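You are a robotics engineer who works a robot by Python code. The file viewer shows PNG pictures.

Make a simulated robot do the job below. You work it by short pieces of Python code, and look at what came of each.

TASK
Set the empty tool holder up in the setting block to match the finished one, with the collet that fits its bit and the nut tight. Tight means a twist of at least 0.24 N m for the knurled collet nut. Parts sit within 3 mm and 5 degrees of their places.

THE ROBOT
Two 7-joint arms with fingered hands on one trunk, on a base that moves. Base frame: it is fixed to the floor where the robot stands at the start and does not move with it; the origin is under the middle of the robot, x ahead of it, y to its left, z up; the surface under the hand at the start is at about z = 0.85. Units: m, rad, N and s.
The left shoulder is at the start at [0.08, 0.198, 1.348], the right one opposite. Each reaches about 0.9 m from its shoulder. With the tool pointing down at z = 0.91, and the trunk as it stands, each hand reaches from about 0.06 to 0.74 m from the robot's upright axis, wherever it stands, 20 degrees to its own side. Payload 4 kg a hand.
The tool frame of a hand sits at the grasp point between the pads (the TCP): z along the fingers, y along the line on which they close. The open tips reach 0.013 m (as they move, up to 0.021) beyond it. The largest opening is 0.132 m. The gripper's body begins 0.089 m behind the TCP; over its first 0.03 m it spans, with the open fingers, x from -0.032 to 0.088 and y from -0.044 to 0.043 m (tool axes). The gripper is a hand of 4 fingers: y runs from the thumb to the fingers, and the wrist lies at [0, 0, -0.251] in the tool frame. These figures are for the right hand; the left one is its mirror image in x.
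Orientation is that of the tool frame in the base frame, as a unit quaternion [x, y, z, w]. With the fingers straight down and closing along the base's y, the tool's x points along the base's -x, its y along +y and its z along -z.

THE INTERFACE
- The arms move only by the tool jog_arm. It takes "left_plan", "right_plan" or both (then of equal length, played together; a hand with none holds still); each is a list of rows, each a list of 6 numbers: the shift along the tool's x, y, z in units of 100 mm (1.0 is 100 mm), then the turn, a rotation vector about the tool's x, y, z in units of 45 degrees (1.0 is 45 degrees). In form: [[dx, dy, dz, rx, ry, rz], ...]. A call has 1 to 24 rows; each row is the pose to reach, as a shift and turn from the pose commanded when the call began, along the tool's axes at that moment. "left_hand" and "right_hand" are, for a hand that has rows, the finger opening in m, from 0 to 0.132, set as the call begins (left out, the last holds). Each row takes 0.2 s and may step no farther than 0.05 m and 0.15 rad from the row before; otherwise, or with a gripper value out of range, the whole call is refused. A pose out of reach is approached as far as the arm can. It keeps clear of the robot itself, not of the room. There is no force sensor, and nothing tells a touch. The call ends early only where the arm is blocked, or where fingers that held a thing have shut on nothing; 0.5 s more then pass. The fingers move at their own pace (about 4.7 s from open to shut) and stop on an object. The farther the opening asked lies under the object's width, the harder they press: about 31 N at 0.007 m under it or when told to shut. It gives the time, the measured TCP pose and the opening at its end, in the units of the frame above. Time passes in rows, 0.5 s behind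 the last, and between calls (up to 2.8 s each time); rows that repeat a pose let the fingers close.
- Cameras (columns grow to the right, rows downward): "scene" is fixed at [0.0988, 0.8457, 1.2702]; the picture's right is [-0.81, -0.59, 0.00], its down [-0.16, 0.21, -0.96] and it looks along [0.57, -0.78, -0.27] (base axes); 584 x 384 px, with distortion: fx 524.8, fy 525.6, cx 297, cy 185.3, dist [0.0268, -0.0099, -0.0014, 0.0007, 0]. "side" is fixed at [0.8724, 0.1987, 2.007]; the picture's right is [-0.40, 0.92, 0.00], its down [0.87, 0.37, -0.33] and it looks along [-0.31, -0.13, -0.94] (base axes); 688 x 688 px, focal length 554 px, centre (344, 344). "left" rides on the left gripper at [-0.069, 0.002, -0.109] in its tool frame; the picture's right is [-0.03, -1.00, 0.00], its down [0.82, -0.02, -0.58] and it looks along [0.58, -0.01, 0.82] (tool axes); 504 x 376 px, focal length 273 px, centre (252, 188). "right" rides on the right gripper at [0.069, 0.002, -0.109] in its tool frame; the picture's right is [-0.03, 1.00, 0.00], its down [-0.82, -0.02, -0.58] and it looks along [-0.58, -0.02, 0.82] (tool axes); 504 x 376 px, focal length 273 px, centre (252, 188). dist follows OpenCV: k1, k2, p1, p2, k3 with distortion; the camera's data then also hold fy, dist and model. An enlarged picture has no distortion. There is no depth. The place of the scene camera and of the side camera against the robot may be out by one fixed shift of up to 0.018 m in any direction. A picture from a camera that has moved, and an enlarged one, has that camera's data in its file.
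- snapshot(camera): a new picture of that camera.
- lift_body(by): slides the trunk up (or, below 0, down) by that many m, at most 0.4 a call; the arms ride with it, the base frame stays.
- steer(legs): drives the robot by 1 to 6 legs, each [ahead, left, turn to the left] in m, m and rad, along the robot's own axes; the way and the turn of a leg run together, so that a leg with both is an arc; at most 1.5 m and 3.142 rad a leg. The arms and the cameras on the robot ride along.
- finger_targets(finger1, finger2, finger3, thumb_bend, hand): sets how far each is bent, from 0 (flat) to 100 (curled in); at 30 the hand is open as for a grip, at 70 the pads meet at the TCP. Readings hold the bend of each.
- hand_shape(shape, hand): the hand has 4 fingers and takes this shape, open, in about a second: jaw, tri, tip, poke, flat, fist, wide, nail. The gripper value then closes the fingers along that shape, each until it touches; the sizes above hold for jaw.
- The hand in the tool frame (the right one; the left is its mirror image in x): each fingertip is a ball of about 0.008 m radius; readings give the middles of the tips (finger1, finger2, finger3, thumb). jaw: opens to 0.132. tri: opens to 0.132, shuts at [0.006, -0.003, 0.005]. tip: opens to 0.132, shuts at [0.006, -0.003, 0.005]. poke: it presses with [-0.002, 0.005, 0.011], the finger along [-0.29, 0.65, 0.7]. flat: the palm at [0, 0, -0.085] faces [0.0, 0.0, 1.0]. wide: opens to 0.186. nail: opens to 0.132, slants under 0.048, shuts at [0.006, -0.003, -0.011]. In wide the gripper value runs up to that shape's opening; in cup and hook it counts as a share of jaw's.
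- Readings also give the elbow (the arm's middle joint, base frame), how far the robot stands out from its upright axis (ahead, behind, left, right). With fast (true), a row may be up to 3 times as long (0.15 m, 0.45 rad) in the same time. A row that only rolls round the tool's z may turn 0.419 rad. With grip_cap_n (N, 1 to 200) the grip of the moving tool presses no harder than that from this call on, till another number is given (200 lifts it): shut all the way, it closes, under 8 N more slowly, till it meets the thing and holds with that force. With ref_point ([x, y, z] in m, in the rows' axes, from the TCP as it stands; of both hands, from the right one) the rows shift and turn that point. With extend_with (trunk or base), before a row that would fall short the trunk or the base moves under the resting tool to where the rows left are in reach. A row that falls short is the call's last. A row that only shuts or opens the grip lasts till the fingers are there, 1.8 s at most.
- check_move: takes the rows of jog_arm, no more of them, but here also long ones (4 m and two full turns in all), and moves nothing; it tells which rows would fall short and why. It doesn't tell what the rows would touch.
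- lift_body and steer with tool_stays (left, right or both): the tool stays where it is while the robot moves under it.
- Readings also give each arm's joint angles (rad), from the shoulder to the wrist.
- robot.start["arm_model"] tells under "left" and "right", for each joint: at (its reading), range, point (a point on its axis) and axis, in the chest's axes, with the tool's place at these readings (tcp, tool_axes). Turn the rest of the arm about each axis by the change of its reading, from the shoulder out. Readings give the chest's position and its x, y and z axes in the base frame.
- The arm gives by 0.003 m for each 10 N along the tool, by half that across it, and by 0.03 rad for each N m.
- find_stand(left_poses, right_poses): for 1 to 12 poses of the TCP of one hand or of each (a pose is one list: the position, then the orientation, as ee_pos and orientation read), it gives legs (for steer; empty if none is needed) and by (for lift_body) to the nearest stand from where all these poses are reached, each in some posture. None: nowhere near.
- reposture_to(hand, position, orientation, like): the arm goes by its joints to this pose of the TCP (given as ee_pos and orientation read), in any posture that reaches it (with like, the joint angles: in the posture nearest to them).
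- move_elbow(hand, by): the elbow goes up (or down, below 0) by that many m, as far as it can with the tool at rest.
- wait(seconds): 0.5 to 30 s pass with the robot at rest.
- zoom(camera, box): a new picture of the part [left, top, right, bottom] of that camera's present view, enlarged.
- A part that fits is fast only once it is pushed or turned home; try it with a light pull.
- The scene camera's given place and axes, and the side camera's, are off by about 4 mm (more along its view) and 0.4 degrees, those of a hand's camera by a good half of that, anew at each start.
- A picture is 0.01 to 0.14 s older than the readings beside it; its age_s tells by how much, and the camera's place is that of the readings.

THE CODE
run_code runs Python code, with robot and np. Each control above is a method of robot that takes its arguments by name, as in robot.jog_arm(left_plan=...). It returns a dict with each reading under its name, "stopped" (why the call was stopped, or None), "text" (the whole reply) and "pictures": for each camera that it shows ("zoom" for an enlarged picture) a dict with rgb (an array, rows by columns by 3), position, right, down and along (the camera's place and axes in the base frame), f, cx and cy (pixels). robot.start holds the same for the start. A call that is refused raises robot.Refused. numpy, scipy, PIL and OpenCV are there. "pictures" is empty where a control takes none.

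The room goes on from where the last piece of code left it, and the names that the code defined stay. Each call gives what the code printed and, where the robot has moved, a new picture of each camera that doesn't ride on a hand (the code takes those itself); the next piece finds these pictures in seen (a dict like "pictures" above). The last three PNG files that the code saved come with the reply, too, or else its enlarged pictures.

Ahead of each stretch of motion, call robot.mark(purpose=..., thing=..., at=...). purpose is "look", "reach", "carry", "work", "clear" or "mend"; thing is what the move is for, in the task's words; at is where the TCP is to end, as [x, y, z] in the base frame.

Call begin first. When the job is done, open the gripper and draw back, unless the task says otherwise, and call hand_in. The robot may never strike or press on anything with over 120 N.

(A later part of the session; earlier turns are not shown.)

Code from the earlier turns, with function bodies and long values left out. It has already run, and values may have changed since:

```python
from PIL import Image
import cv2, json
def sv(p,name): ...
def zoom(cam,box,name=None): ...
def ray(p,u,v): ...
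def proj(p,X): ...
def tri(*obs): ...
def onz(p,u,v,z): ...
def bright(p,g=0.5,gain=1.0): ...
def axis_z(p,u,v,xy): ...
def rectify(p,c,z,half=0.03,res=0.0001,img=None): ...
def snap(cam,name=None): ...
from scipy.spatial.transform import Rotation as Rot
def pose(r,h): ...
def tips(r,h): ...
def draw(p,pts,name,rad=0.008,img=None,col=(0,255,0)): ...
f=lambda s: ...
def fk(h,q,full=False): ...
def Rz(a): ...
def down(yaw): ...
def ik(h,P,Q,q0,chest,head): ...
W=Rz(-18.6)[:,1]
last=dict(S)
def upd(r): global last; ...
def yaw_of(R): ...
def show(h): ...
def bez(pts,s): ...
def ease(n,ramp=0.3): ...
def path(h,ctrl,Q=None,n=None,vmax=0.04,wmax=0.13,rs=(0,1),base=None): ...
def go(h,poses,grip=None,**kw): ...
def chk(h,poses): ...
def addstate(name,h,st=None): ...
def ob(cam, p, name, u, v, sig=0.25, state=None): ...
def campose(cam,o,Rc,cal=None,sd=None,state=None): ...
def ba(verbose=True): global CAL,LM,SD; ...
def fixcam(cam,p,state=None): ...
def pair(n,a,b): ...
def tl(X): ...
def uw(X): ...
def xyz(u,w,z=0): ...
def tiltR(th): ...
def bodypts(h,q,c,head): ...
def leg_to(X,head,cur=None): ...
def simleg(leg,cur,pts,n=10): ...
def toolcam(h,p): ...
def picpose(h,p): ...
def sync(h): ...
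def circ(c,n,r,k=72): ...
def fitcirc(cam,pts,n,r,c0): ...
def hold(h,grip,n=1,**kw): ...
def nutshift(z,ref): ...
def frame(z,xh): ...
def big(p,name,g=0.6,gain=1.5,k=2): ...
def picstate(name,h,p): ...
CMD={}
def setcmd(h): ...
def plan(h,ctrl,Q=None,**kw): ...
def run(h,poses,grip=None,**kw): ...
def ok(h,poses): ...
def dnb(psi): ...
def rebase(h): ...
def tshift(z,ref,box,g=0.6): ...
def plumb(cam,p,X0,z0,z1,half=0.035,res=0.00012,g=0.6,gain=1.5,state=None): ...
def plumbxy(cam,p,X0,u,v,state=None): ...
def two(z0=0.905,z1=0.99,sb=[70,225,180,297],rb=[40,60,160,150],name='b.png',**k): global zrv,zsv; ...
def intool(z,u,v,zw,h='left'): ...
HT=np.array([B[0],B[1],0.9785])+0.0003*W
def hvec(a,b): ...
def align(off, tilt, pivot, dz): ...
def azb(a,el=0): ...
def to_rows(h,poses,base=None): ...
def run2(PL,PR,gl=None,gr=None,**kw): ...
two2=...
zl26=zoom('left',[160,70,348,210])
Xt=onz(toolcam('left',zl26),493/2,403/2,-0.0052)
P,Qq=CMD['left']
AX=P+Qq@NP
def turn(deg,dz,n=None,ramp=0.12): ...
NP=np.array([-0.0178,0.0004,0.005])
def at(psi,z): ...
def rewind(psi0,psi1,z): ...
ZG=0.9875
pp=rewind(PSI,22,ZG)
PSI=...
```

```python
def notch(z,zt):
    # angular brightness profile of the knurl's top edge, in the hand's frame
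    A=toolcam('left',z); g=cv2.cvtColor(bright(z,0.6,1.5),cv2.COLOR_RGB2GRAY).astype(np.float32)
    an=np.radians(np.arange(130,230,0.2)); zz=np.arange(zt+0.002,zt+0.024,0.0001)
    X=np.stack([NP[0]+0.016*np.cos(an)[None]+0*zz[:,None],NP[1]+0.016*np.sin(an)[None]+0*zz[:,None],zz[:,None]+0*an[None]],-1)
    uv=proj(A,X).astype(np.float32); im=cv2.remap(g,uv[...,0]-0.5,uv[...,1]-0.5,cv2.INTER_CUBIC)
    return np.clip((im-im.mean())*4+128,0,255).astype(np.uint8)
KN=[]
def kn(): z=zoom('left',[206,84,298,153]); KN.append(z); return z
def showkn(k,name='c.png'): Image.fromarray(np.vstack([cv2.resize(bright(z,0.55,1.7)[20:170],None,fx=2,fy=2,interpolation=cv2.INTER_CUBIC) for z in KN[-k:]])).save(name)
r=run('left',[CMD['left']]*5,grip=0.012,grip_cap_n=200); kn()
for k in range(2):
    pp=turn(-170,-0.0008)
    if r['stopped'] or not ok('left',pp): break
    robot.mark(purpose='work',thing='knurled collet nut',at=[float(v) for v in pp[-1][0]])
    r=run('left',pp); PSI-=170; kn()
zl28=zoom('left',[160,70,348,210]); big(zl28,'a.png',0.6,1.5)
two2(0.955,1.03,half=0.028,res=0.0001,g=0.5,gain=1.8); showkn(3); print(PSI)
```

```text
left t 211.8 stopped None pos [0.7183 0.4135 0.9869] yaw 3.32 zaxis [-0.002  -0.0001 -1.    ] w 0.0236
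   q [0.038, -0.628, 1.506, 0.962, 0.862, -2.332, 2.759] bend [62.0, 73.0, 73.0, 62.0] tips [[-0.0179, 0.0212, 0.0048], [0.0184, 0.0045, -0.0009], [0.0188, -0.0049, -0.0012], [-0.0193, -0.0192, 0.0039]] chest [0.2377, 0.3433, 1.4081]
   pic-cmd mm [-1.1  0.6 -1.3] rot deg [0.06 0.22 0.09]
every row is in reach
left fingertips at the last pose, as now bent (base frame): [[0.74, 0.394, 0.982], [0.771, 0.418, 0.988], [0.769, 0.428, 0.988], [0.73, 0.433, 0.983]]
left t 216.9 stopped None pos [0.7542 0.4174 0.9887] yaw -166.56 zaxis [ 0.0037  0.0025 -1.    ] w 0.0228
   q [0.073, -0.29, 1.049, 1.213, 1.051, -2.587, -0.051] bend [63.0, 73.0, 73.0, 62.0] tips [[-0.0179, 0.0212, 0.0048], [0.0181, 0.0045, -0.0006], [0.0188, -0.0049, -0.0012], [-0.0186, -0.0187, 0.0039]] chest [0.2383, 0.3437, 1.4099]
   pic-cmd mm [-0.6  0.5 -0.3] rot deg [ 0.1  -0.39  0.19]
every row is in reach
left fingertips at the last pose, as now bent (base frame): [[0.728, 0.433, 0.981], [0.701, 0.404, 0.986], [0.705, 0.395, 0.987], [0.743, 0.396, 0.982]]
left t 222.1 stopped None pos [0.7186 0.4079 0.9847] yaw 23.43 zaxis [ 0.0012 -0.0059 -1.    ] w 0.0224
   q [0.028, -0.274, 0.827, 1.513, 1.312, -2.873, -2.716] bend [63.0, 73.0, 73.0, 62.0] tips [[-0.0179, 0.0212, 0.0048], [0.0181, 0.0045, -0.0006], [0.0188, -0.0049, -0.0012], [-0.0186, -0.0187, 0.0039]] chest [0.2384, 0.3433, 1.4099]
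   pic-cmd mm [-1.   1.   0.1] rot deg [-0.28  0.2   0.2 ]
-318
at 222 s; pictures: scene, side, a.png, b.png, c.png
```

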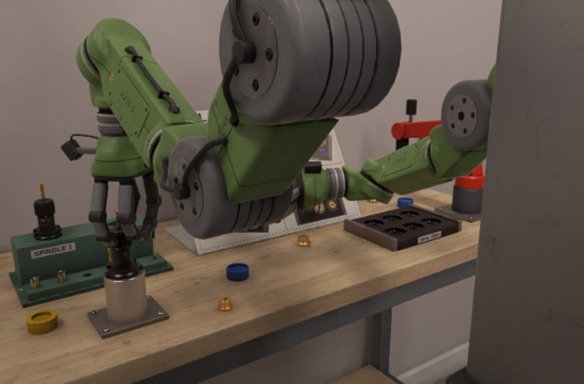

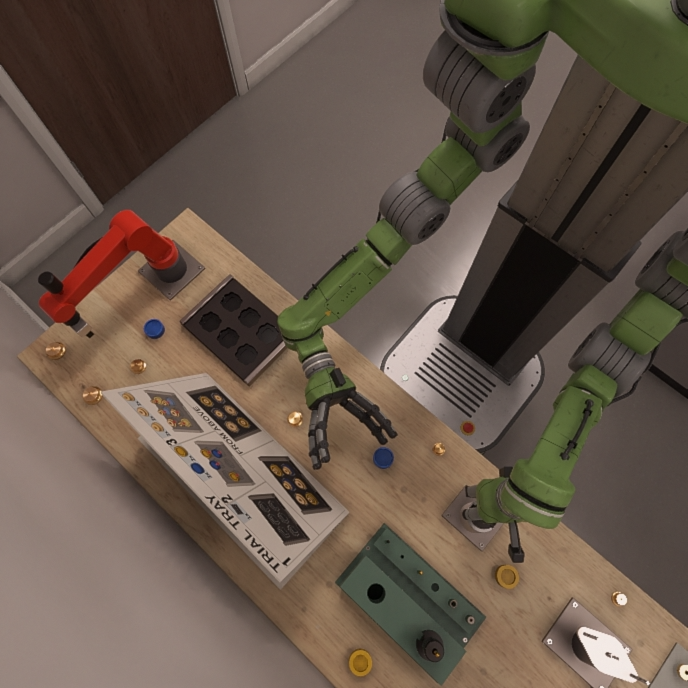

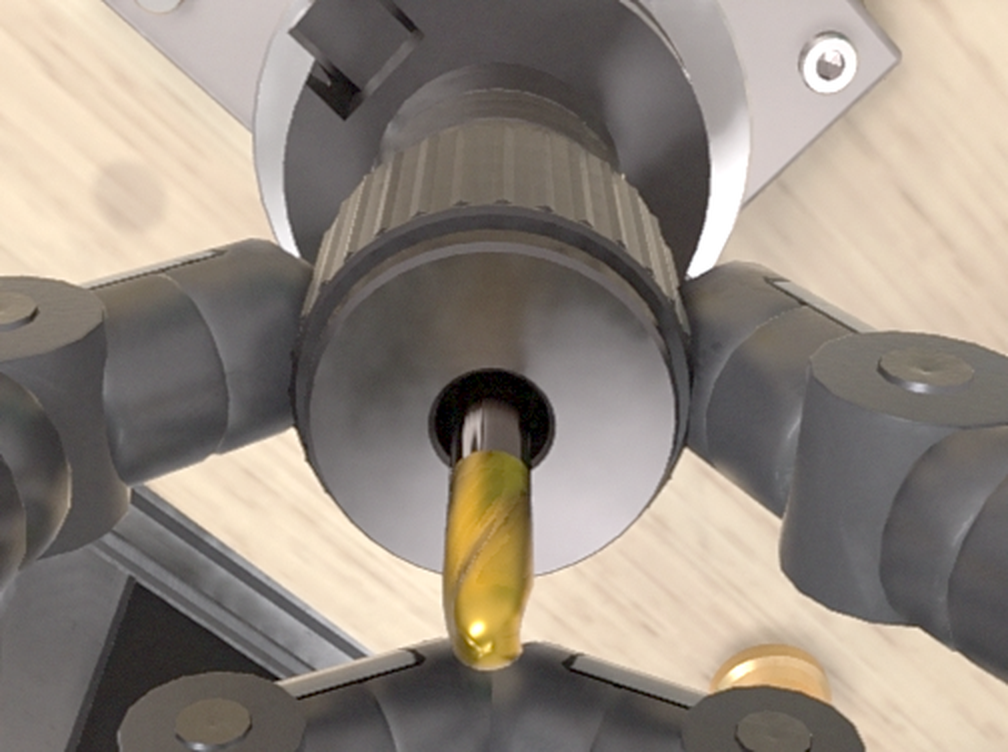

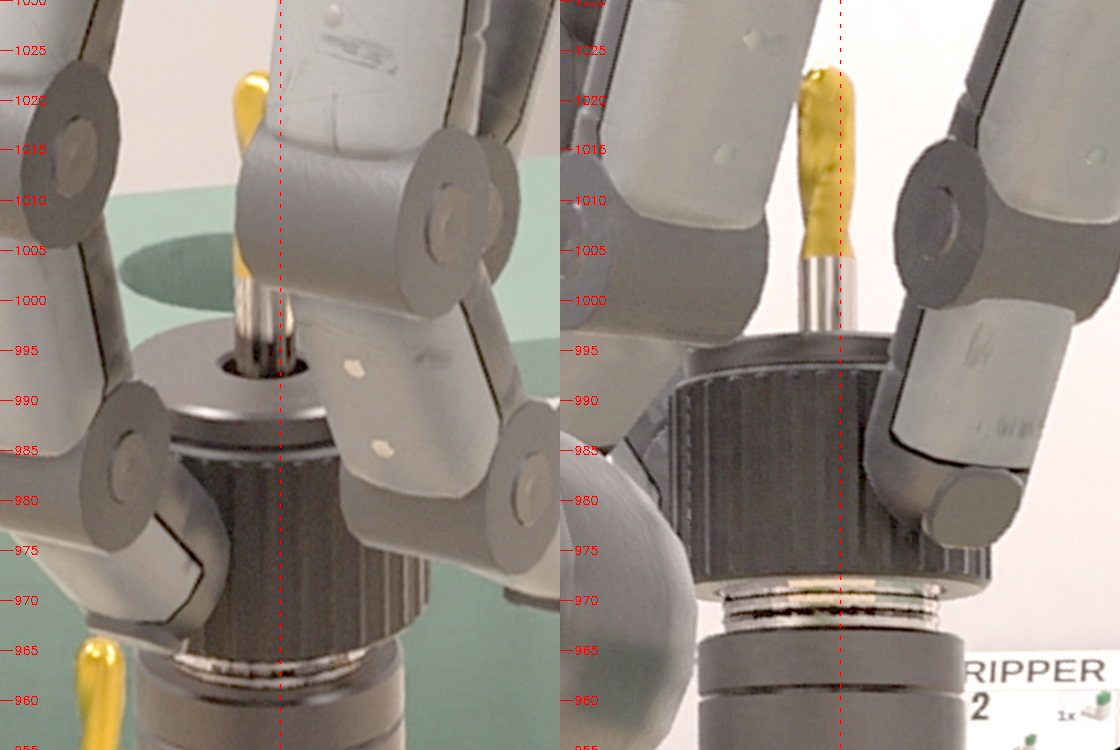

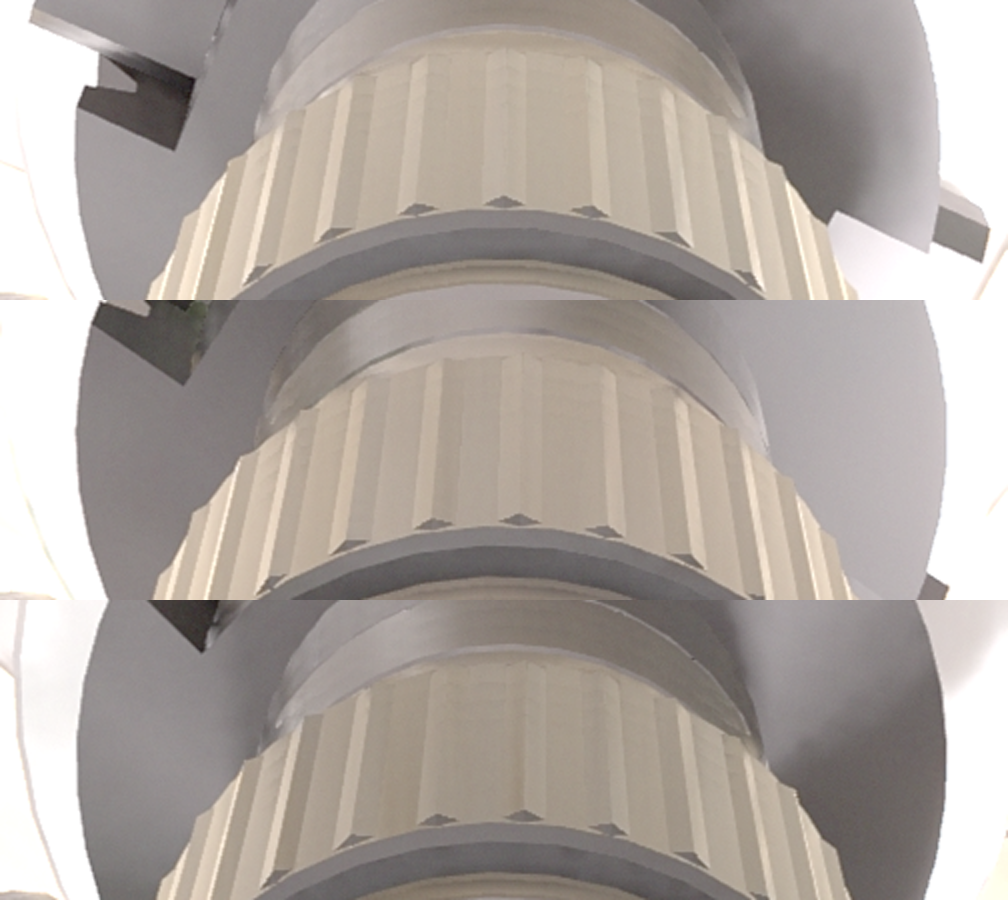

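```python
NP=np.array([-0.0186,0.0004,0.005]); AX=AX-0.0003*W
ZG=0.9872
pp=rewind(PSI,24,ZG)
if ok('left',pp):
    robot.mark(purpose='work',thing='knurled collet nut',at=[float(v) for v in pp[-1][0]])
    r=run('left',pp,grip=0.046,fast=True); PSI=24
    zl28=zoom('left',[160,70,348,210]); big(zl28,'a.png',0.6,1.5)
    if not r['stopped']:
        r=run('left',[CMD['left']]*5,grip=0.012); kn()
        for k in range(2):
            pp=turn(-172,-0.0007)
            if r['stopped'] or not ok('left',pp): break
            robot.mark(purpose='work',thing='knurled collet nut',at=[float(v) for v in pp[-1][0]])
            r=run('left',pp); PSI-=172; kn()
two2(0.955,1.03,half=0.028,res=0.0001,g=0.5,gain=1.8); showkn(3); print(PSI)
```

```text
every row is in reach
left fingertips at the last pose, as now bent (base frame): [[0.733, 0.434, 0.982], [0.699, 0.415, 0.987], [0.7, 0.405, 0.988], [0.737, 0.395, 0.983]]
left t 228.8 stopped None pos [0.716  0.4104 0.9867] yaw 5.27 zaxis [-0.0001  0.002  -1.    ] w 0.0466
   q [0.031, -0.641, 1.525, 0.951, 0.852, -2.32, 2.791] bend [56.0, 56.0, 56.0, 55.0] tips [[-0.0176, 0.0304, 0.0054], [0.0182, 0.031, 0.0043], [0.0181, -0.0312, 0.0049], [-0.0179, -0.0312, 0.0064]] chest [0.2364, 0.3425, 1.4051]
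   pic-cmd mm [-0.8  0.4  0.1] rot deg [ 0.14  0.15 -0.  ]
left t 231.2 stopped None pos [0.7171 0.4133 0.9871] yaw 5.16 zaxis [-0.006  -0.0003 -1.    ] w 0.0241
   q [0.035, -0.641, 1.527, 0.948, 0.855, -2.323, 2.789] bend [63.0, 73.0, 73.0, 61.0] tips [[-0.0181, 0.0204, 0.0049], [0.0176, 0.0049, -0.0012], [0.018, -0.0063, -0.0011], [-0.0186, -0.0191, 0.004]] chest [0.2386, 0.3423, 1.4074]
   pic-cmd mm [-0.5  2.2 -0.9] rot deg [ 0.15  0.22 -0.02]
every row is in reach
left fingertips at the last pose, as now bent (base frame): [[0.741, 0.395, 0.982], [0.772, 0.418, 0.988], [0.77, 0.428, 0.988], [0.73, 0.434, 0.983]]
left t 236.3 stopped None pos [0.7532 0.4187 0.9861] yaw -166.45 zaxis [ 0.0035  0.0044 -1.    ] w 0.0241
   q [0.073, -0.284, 1.045, 1.222, 1.066, -2.608, -0.033] bend [63.0, 73.0, 73.0, 61.0] tips [[-0.0181, 0.0204, 0.0049], [0.0176, 0.0049, -0.0012], [0.018, -0.0063, -0.0011], [-0.0176, -0.0204, 0.0036]] chest [0.239, 0.3422, 1.4074]
   pic-cmd mm [-0.3 -0.1 -1.4] rot deg [ 0.15 -0.48  0.19]
every row is in reach
left fingertips at the last pose, as now bent (base frame): [[0.728, 0.432, 0.981], [0.7, 0.405, 0.987], [0.703, 0.395, 0.987], [0.742, 0.395, 0.982]]
left t 241.3 stopped None pos [0.7174 0.4065 0.9859] yaw 21.32 zaxis [-0.005   0.0052 -1.    ] w 0.0241
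   q [0.019, -0.264, 0.808, 1.518, 1.309, -2.878, -2.744] bend [63.0, 73.0, 73.0, 61.0] tips [[-0.0181, 0.0204, 0.0049], [0.0176, 0.0049, -0.0012], [0.018, -0.0063, -0.0011], [-0.0176, -0.0204, 0.0036]] chest [0.2379, 0.3436, 1.4122]
   pic-cmd mm [-0.7  0.1 -1.4] rot deg [0.35 0.4  0.04]
-320
at 241 s; pictures: scene, side, a.png, b.png, c.png
```

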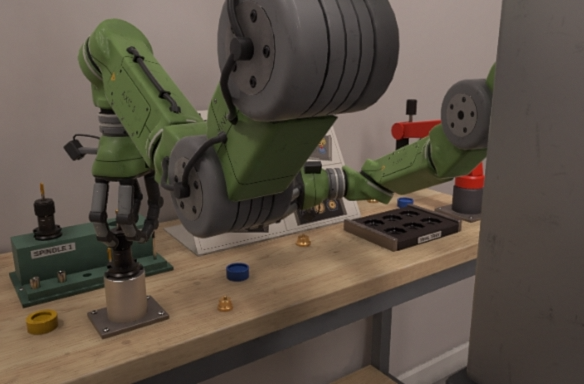

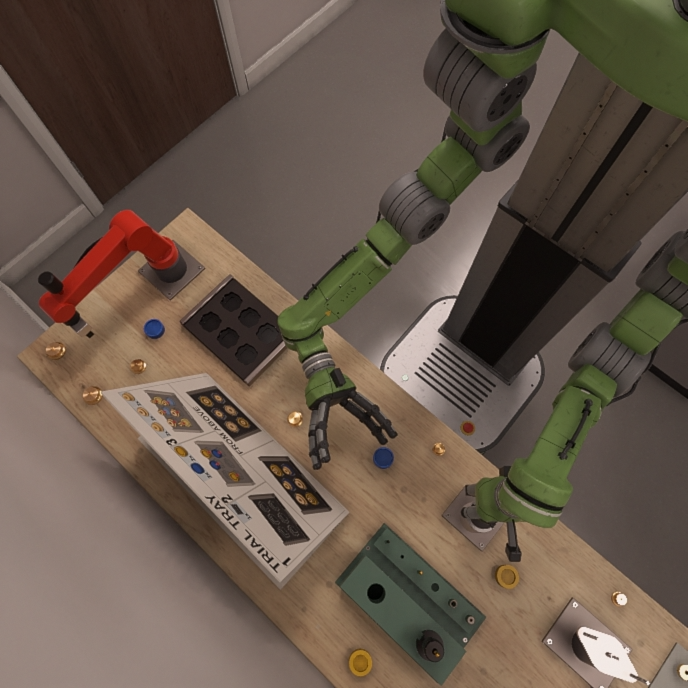

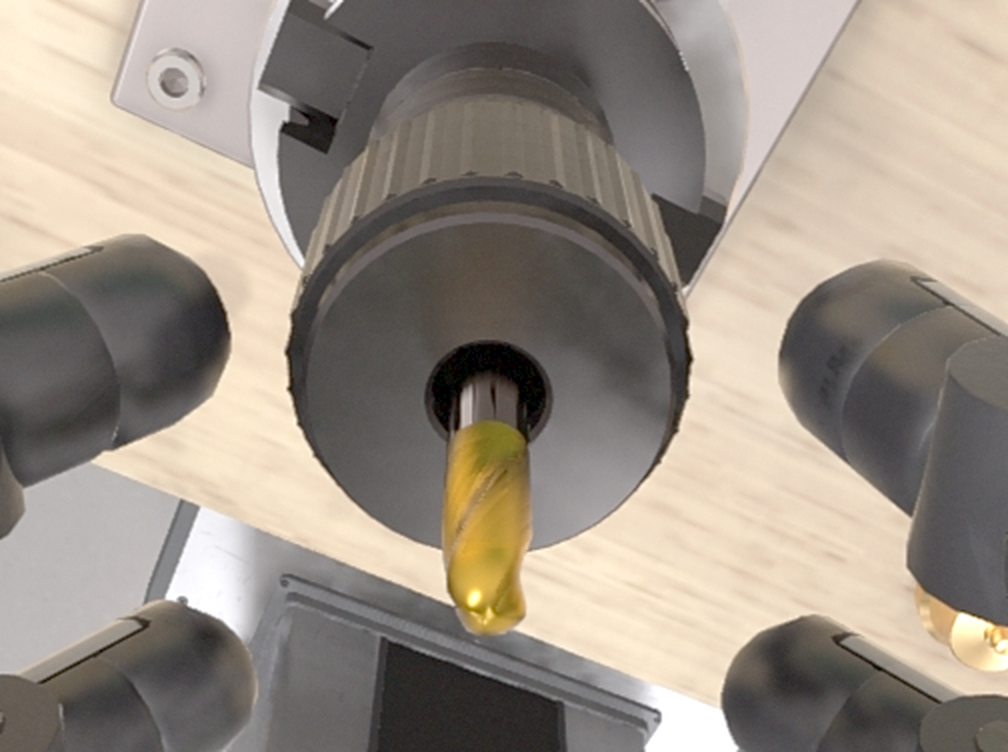

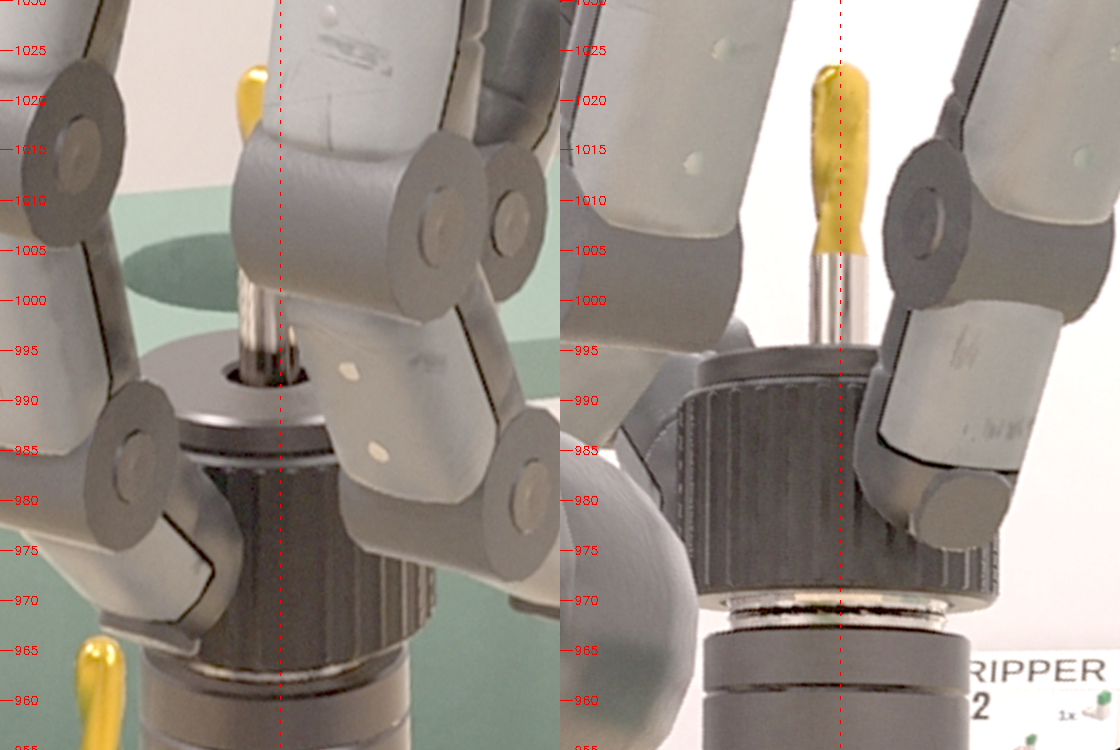

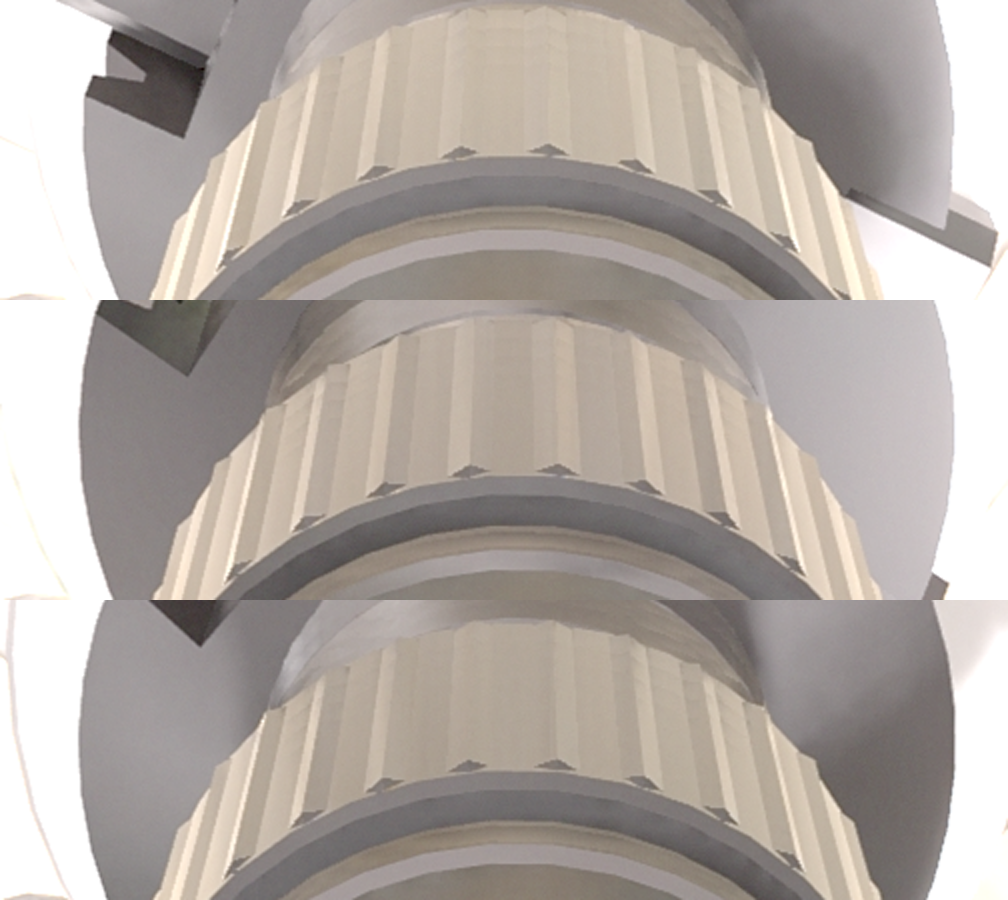

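```python
NP=np.array([-0.0181,0.0002,0.005]); AX=AX+0.0003*W
ZG=0.9852
pp=rewind(PSI,10,ZG)
if ok('left',pp):
    robot.mark(purpose='work',thing='knurled collet nut',at=[float(v) for v in pp[-1][0]])
    r=run('left',pp,grip=0.046,fast=True); PSI=10
    zl28=zoom('left',[160,70,348,210]); big(zl28,'a.png',0.6,1.5)
    if not r['stopped']:
        r=run('left',[CMD['left']]*5,grip=0.0); kn()
        pp=turn(-125,-0.0012)
        if not r['stopped'] and ok('left',pp):
            robot.mark(purpose='work',thing='knurled collet nut',at=[float(v) for v in pp[-1][0]])
            r=run('left',pp); PSI-=125; kn()
two2(0.955,1.03,half=0.028,res=0.0001,g=0.5,gain=1.8); showkn(2); print(PSI)
```

```text
every row is in reach
left fingertips at the last pose, as now bent (base frame): [[0.738, 0.434, 0.98], [0.701, 0.424, 0.986], [0.699, 0.414, 0.986], [0.732, 0.394, 0.981]]
left t 248.0 stopped None pos [0.7177 0.4173 0.9853] yaw -8.83 zaxis [ 0.0002  0.002  -1.    ] w 0.0457
   q [0.049, -0.641, 1.511, 0.951, 0.836, -2.297, 2.513] bend [56.0, 56.0, 56.0, 56.0] tips [[-0.019, 0.0305, 0.0054], [0.0181, 0.0305, 0.0053], [0.0187, -0.031, 0.005], [-0.0176, -0.03, 0.0061]] chest [0.2369, 0.3433, 1.4109]
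   pic-cmd mm [ 0.8  1.1 -0.9] rot deg [0.21 0.02 0.  ]
left t 251.2 stopped None pos [0.7172 0.4161 0.9849] yaw -8.95 zaxis [ 0.0003  0.004  -1.    ] w 0.0183
   q [0.047, -0.639, 1.508, 0.949, 0.834, -2.295, 2.512] bend [64.0, 72.0, 72.0, 61.0] tips [[-0.0179, 0.0193, 0.004], [0.0174, 0.005, 0.0049], [0.0179, -0.0044, 0.0042], [-0.0192, -0.0201, 0.0036]] chest [0.237, 0.3432, 1.4109]
   pic-cmd mm [-0.6  1.4  0.1] rot deg [ 0.28  0.14 -0.08]
every row is in reach
left fingertips at the last pose, as now bent (base frame): [[0.749, 0.401, 0.98], [0.764, 0.437, 0.98], [0.757, 0.443, 0.98], [0.72, 0.427, 0.98]]
left t 255.3 stopped None pos [0.7468 0.4266 0.9845] yaw -133.59 zaxis [-0.0018 -0.0008 -1.    ] w 0.0183
   q [0.096, -0.36, 1.152, 1.143, 0.998, -2.515, 0.447] bend [64.0, 72.0, 72.0, 61.0] tips [[-0.0177, 0.0202, 0.0036], [0.0174, 0.005, 0.0049], [0.0179, -0.0044, 0.0042], [-0.0186, -0.0203, 0.0036]] chest [0.2379, 0.3431, 1.4088]
   pic-cmd mm [-1.1  0.6 -0.9] rot deg [-0.11 -0.03  0.12]
-115
at 255 s; pictures: scene, side, a.png, b.png, c.png
```

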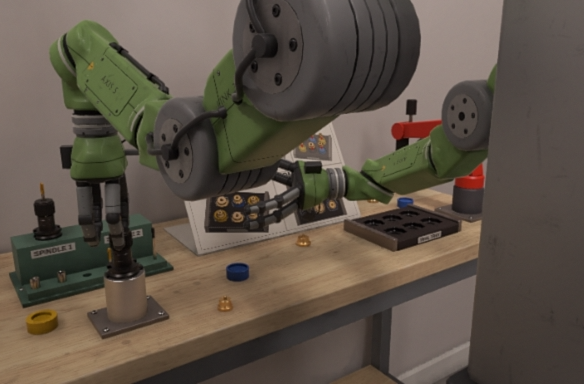

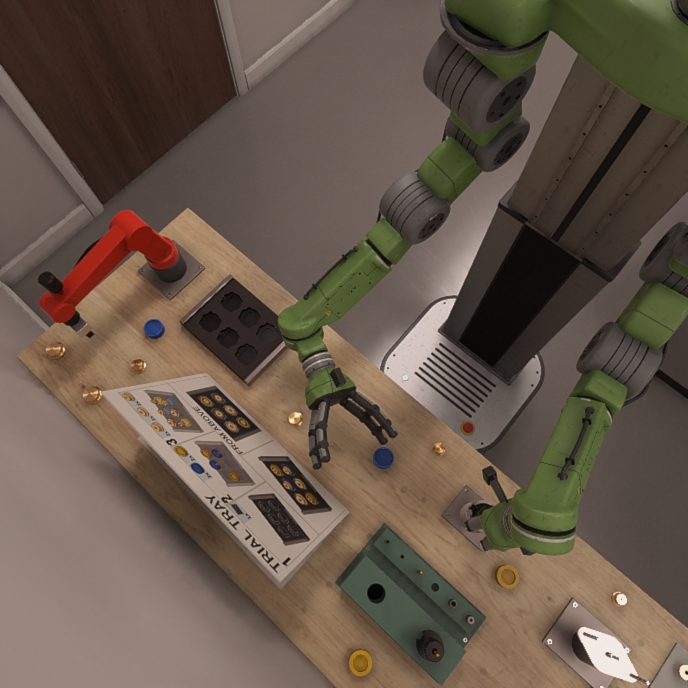

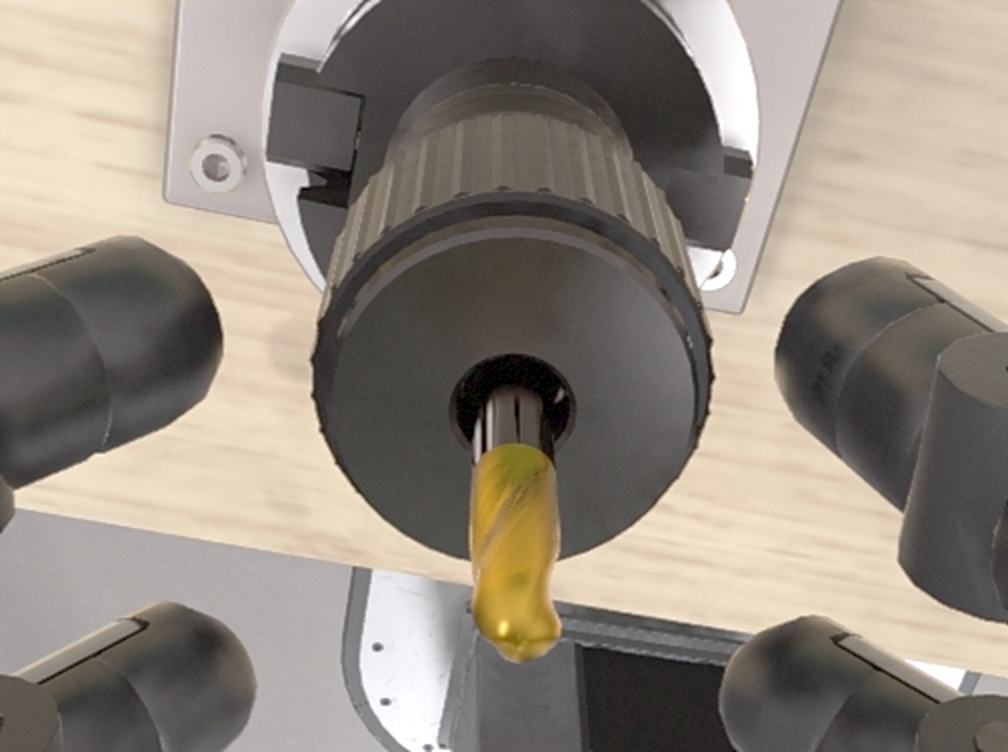

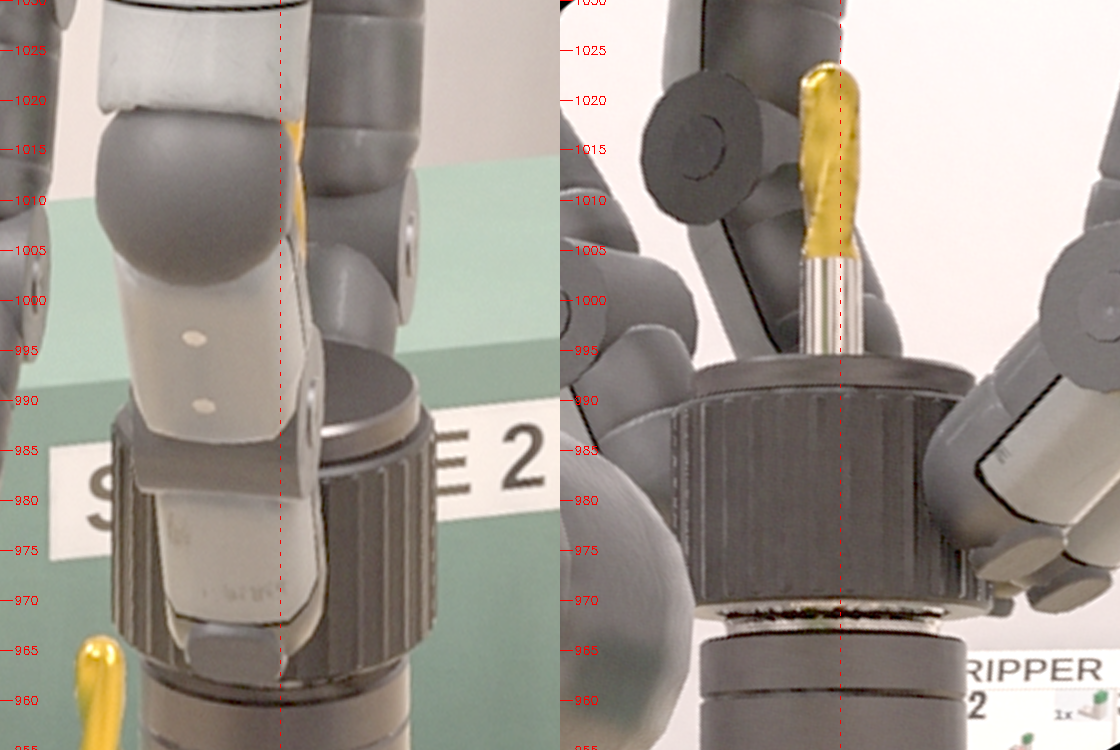

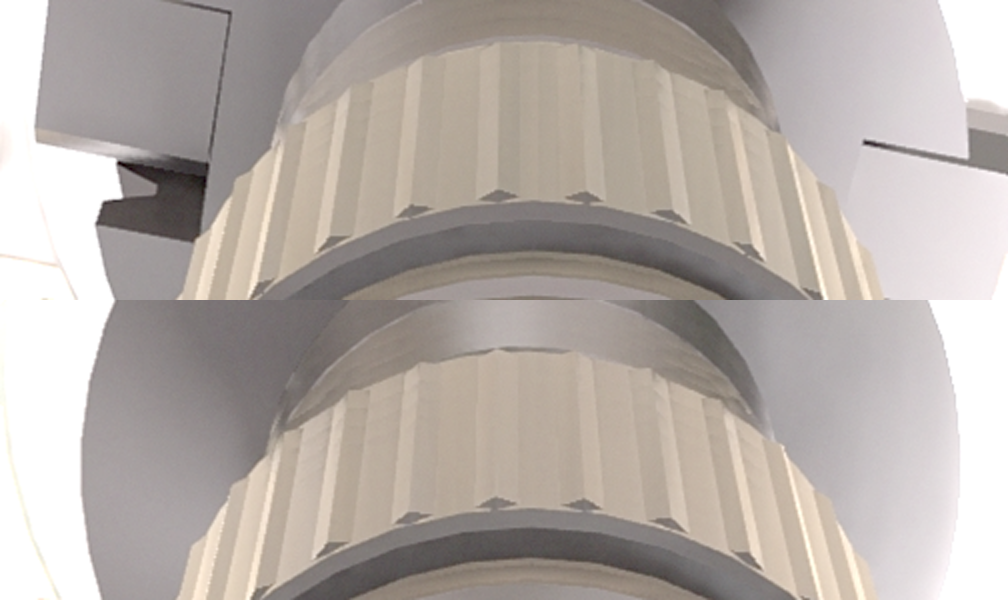

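```python
def kshift(z,ref):
    f=lambda p:cv2.cvtColor(bright(p,0.55,1.7),cv2.COLOR_RGB2GRAY).astype(np.float32)
    a=f(ref);b=f(z); hp=lambda g:g-cv2.blur(g,(21,1))
    m=cv2.matchTemplate(hp(b)[65:160,168:342],hp(a)[85:140,190:320],cv2.TM_CCOEFF_NORMED); _,v,_,l=cv2.minMaxLoc(m); return l[0]-22,l[1]-20,round(v,2)
print(kshift(KN[-1],KN[-2]))
n0=len(KN)
for dg in (-54,-42,-42):
    pp=turn(dg,-0.0003,ramp=0.2)
    robot.mark(purpose='work',thing='knurled collet nut',at=[float(v) for v in pp[-1][0]])
    r=run('left',pp); PSI+=dg; kn(); s=kshift(KN[-1],KN[-2]); print('knurl shift',s)
    if r['stopped'] or abs(s[0])>5 or s[2]<0.5: break
zl28=zoom('left',[160,70,348,210]); big(zl28,'a.png',0.6,1.5)
two2(0.915,1.03,half=0.035,res=0.00014,g=0.5,gain=1.8); showkn(len(KN)-n0+1); print(PSI)
```

```text
(-1, 4, 0.78)
left t 257.6 stopped None pos [0.7522 0.4117 0.9842] yaw 172.43 zaxis [-0.0041 -0.0017 -1.    ] w 0.0183
   q [0.059, -0.258, 1.005, 1.23, 1.073, -2.609, -0.384] bend [64.0, 72.0, 72.0, 61.0] tips [[-0.0177, 0.0202, 0.0036], [0.0174, 0.005, 0.0049], [0.0179, -0.0044, 0.0042], [-0.0186, -0.0203, 0.0036]] chest [0.2382, 0.3431, 1.4087]
   pic-cmd mm [-0.9  0.2 -1.5] rot deg [-0.14  0.04  0.16]
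knurl shift (1, -1, 0.84)
left t 259.5 stopped None pos [0.7469 0.4002 0.9833] yaw 130.31 zaxis [-0.0018  0.0008 -1.    ] w 0.0183
   q [0.028, -0.237, 0.925, 1.299, 1.094, -2.635, -1.066] bend [64.0, 72.0, 72.0, 61.0] tips [[-0.0177, 0.0202, 0.0036], [0.0174, 0.005, 0.0049], [0.0179, -0.0044, 0.0042], [-0.0186, -0.0203, 0.0036]] chest [0.2373, 0.3428, 1.4144]
   pic-cmd mm [-0.   0.3 -1.8] rot deg [-0.09  0.1  -0.  ]
knurl shift (0, 3, 0.87)
left t 261.4 stopped None pos [0.7341 0.396  0.9833] yaw 88.70 zaxis [-0.0028  0.     -1.    ] w 0.0185
   q [0.009, -0.22, 0.831, 1.414, 1.183, -2.74, -1.682] bend [63.0, 72.0, 72.0, 61.0] tips [[-0.0177, 0.0202, 0.0036], [0.0174, 0.005, 0.0049], [0.0179, -0.0044, 0.0042], [-0.0186, -0.0203, 0.0036]] chest [0.2369, 0.3433, 1.4144]
   pic-cmd mm [-0.5  0.6  0.7] rot deg [-0.14  0.19  0.38]
knurl shift (-2, -1, 0.83)
-253
at 261 s; pictures: scene, side, a.png, b.png, c.png
```

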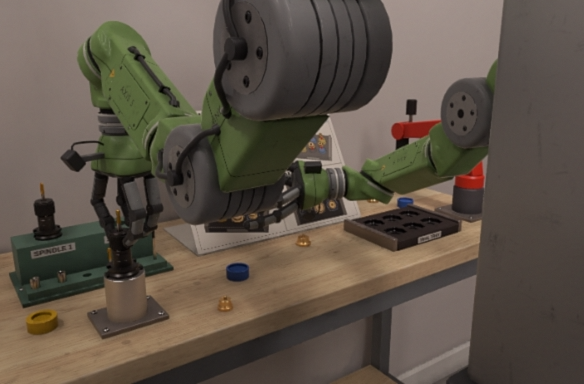

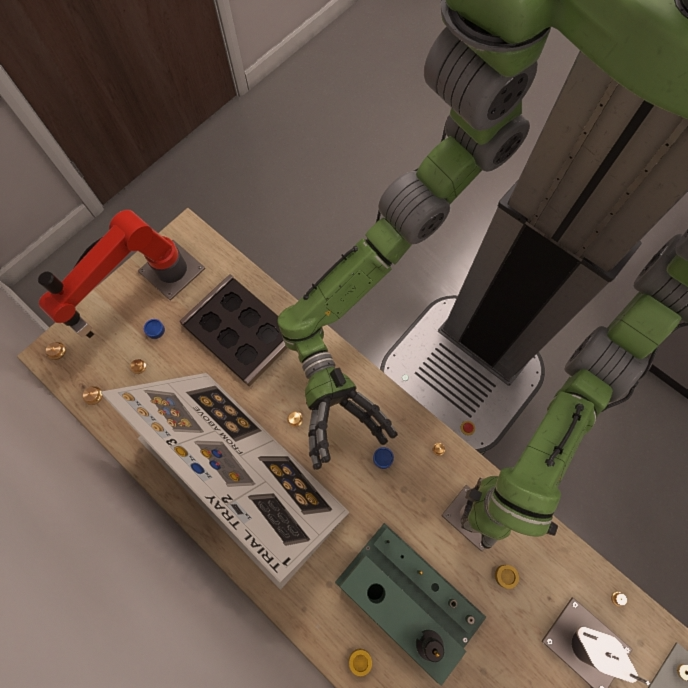

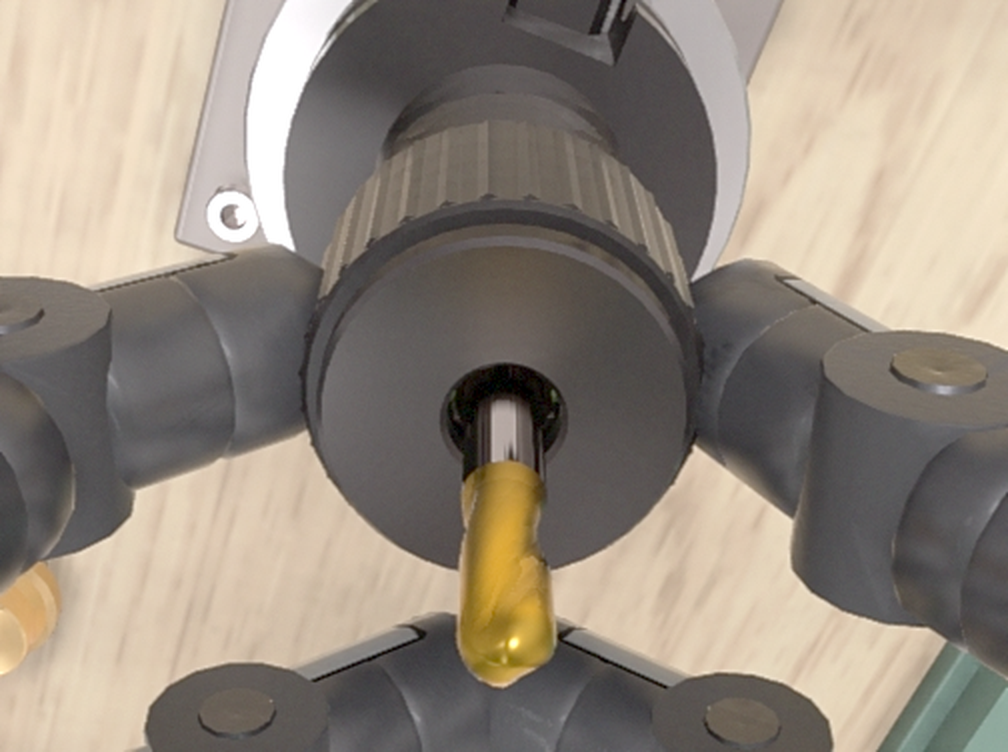

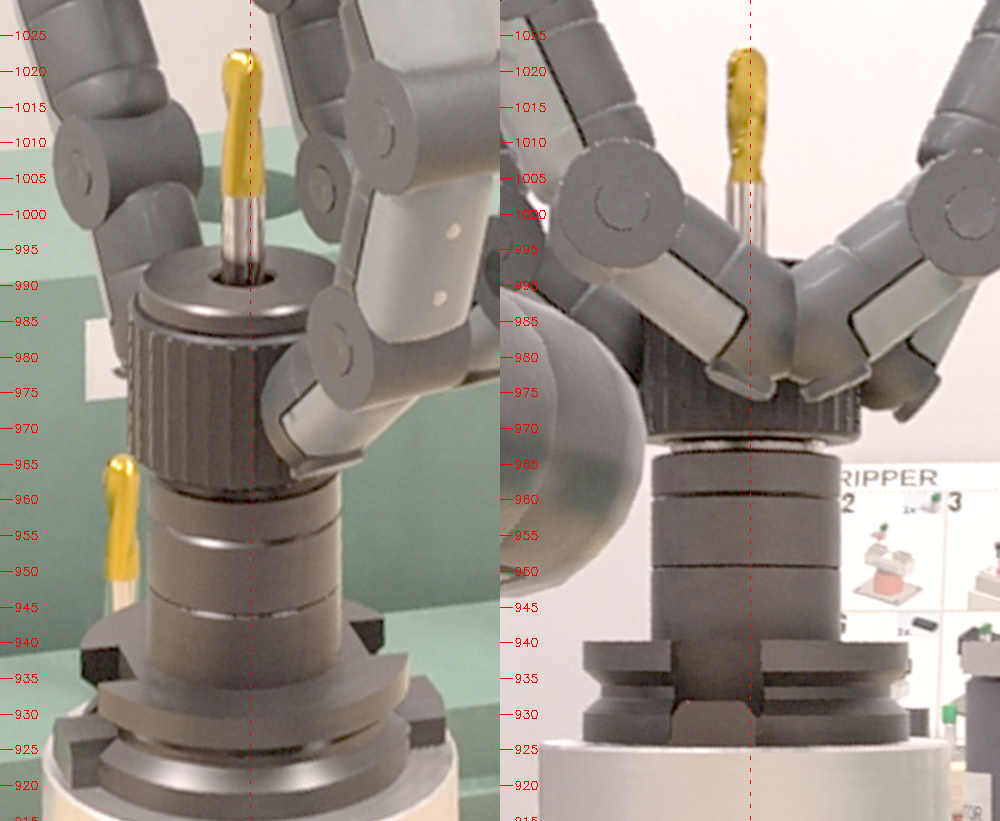

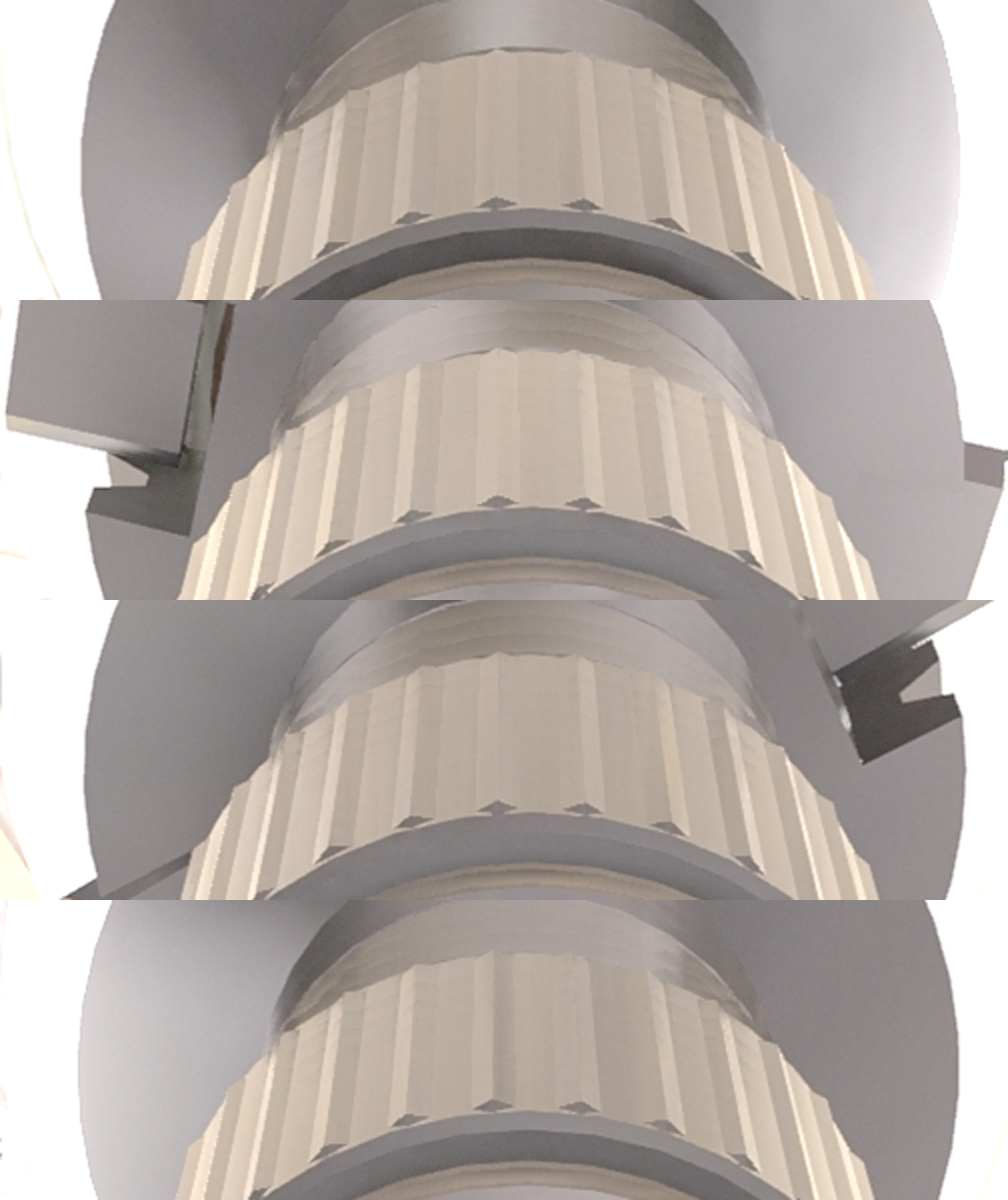

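```python
pp=turn(-30,-0.0002,ramp=0.2)
robot.mark(purpose='work',thing='knurled collet nut',at=[float(x) for x in pp[-1][0]])
r=run('left',pp); PSI-=30
print({k:r[k] for k in r if k not in('pictures','text')})
kn(); print(kshift(KN[-1],KN[-2])); showkn(3)
```

```text
left t 262.9 stopped None pos [0.725  0.4003 0.9835] yaw 58.15 zaxis [ 0.0023  0.0082 -1.    ] w 0.0185
   q [0.002, -0.218, 0.763, 1.497, 1.223, -2.793, -2.164] bend [63.0, 72.0, 72.0, 61.0] tips [[-0.0177, 0.0202, 0.0036], [0.0174, 0.005, 0.0049], [0.0179, -0.0044, 0.0042], [-0.0186, -0.0203, 0.0036]] chest [0.2369, 0.3433, 1.4173]
   pic-cmd mm [-0.6  1.8  1.1] rot deg [ 0.4   0.08 -0.11]
{'stopped': None, 'time': 262.9, 'left_ee_pos': [0.725, 0.4003, 0.9835], 'left_orientation': [-0.486, 0.874, 0.003, 0.003], 'left_gripper_width': 0.0185, 'left_shape': 'jaw', 'left_bend': [63.0, 72.0, 72.0, 61.0], 'left_fingertips': [[-0.0177, 0.0202, 0.0036], [0.0174, 0.005, 0.0049], [0.0179, -0.0044, 0.0042], [-0.0186, -0.0203, 0.0036]], 'left_joint angles': [0.002, -0.218, 0.763, 1.497, 1.223, -2.793, -2.164], 'left_elbow': [0.449, 0.4843, 1.128], 'right_ee_pos': [0.7201, 0.1507, 1.0004], 'right_orientation': [-0.43, 0.561, 0.119, 0.697], 'right_gripper_width': 0.1323, 'right_shape': 'jaw', 'right_bend': [30.0, 30.0, 30.0, 30.0], 'right_fingertips': [[0.018, 0.0744, 0.0047], [-0.018, 0.0738, 0.0058], [-0.0181, -0.0745, 0.0057], [0.019, -0.0742, 0.0055]], 'right_joint angles': [0.199, -0.38, 1.134, 0.372, 2.159, -1.618, 2.683], 'right_elbow': [0.3224, 0.0949, 1.1642], "left joints allow a turn about the tool's z of": [0.873, -5.585], 'trunk travel left (down, up)': [-0.824, 0.016], 'robot x, y, heading': [0.2331, 0.3403, -0.312], 'stands out': [0.603, 0.275, 0.294, 0.327], 'chest position': [0.2369, 0.3433, 1.4173],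 'chest axes': [[0.9535, -0.3015, -0.0011], [0.3015, 0.9535, 0.0001], [0.001, -0.0004, 1.0]]}
(0, 0, 0.86)
at 263 s; pictures: scene, side, c.png
```

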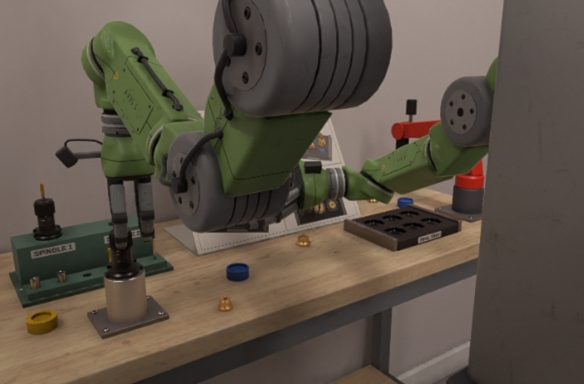

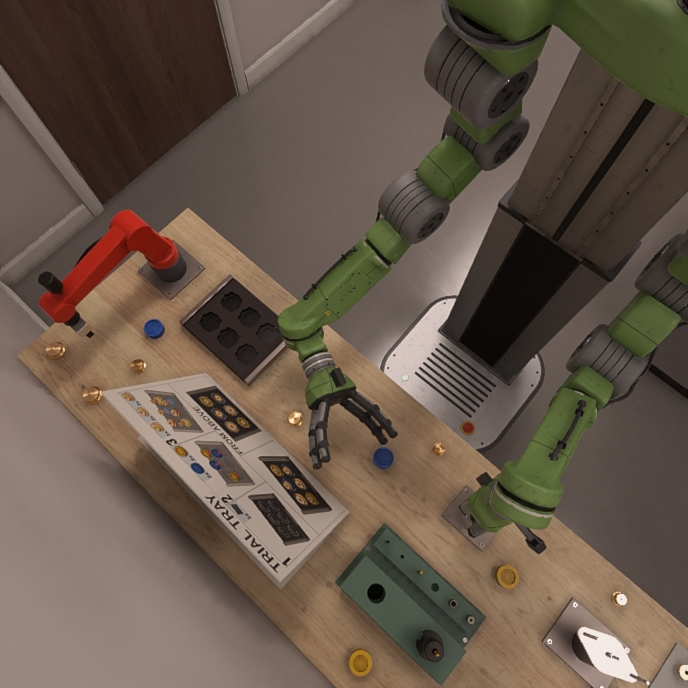

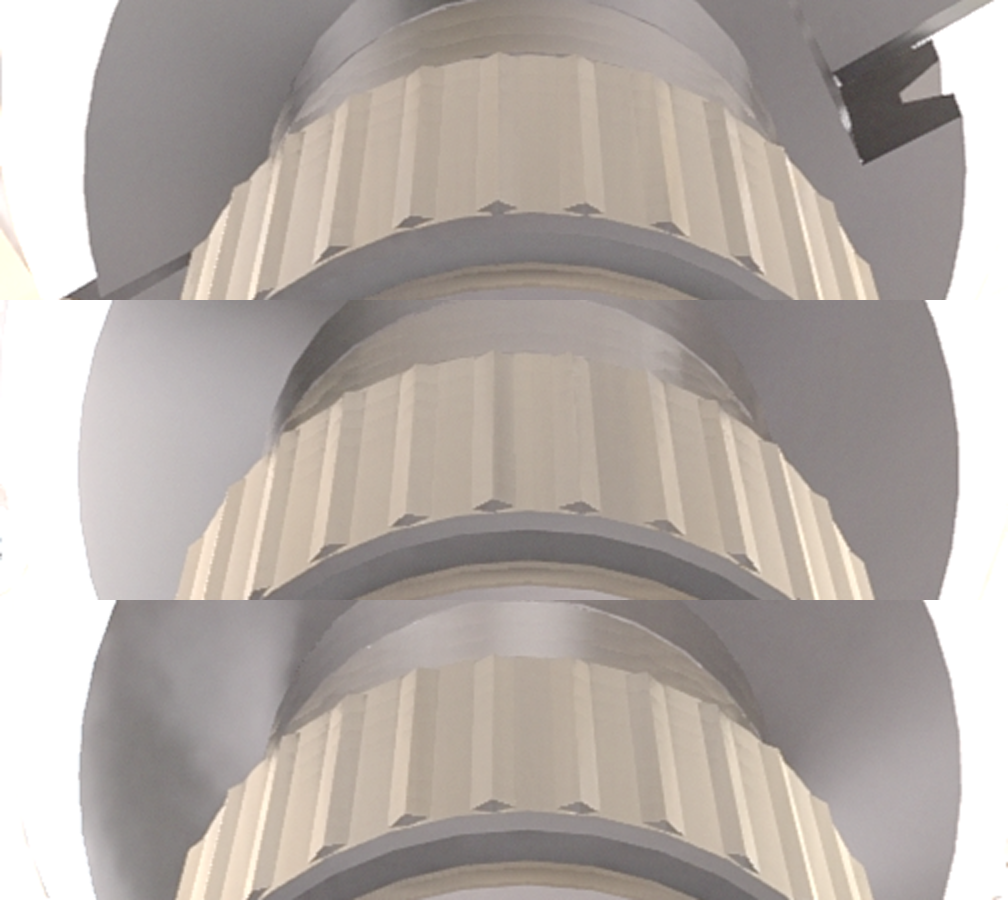

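```python
pp=turn(-42,-0.0002,ramp=0.2)
robot.mark(purpose='work',thing='knurled collet nut',at=[float(x) for x in pp[-1][0]])
r=run('left',pp); PSI-=42
print(r["left joints allow a turn about the tool's z of"])
kn(); print(kshift(KN[-1],KN[-2])); showkn(3)
two2(0.92,1.03)
```

```text
left t 264.8 stopped None pos [0.7176 0.4082 0.9836] yaw 16.44 zaxis [ 0.0014  0.0042 -1.    ] w 0.0185
   q [0.028, -0.213, 0.682, 1.592, 1.285, -2.854, -2.859] bend [64.0, 72.0, 72.0, 61.0] tips [[-0.0177, 0.0202, 0.0036], [0.0174, 0.005, 0.0049], [0.0179, -0.0044, 0.0042], [-0.0186, -0.0203, 0.0036]] chest [0.2379, 0.3426, 1.4209]
   pic-cmd mm [-0.5  1.1  0.3] rot deg [0.25 0.01 0.23]
[0.0, -6.283]
(2, 3, 0.78)
at 265 s; pictures: scene, side, c.png, b.png
```

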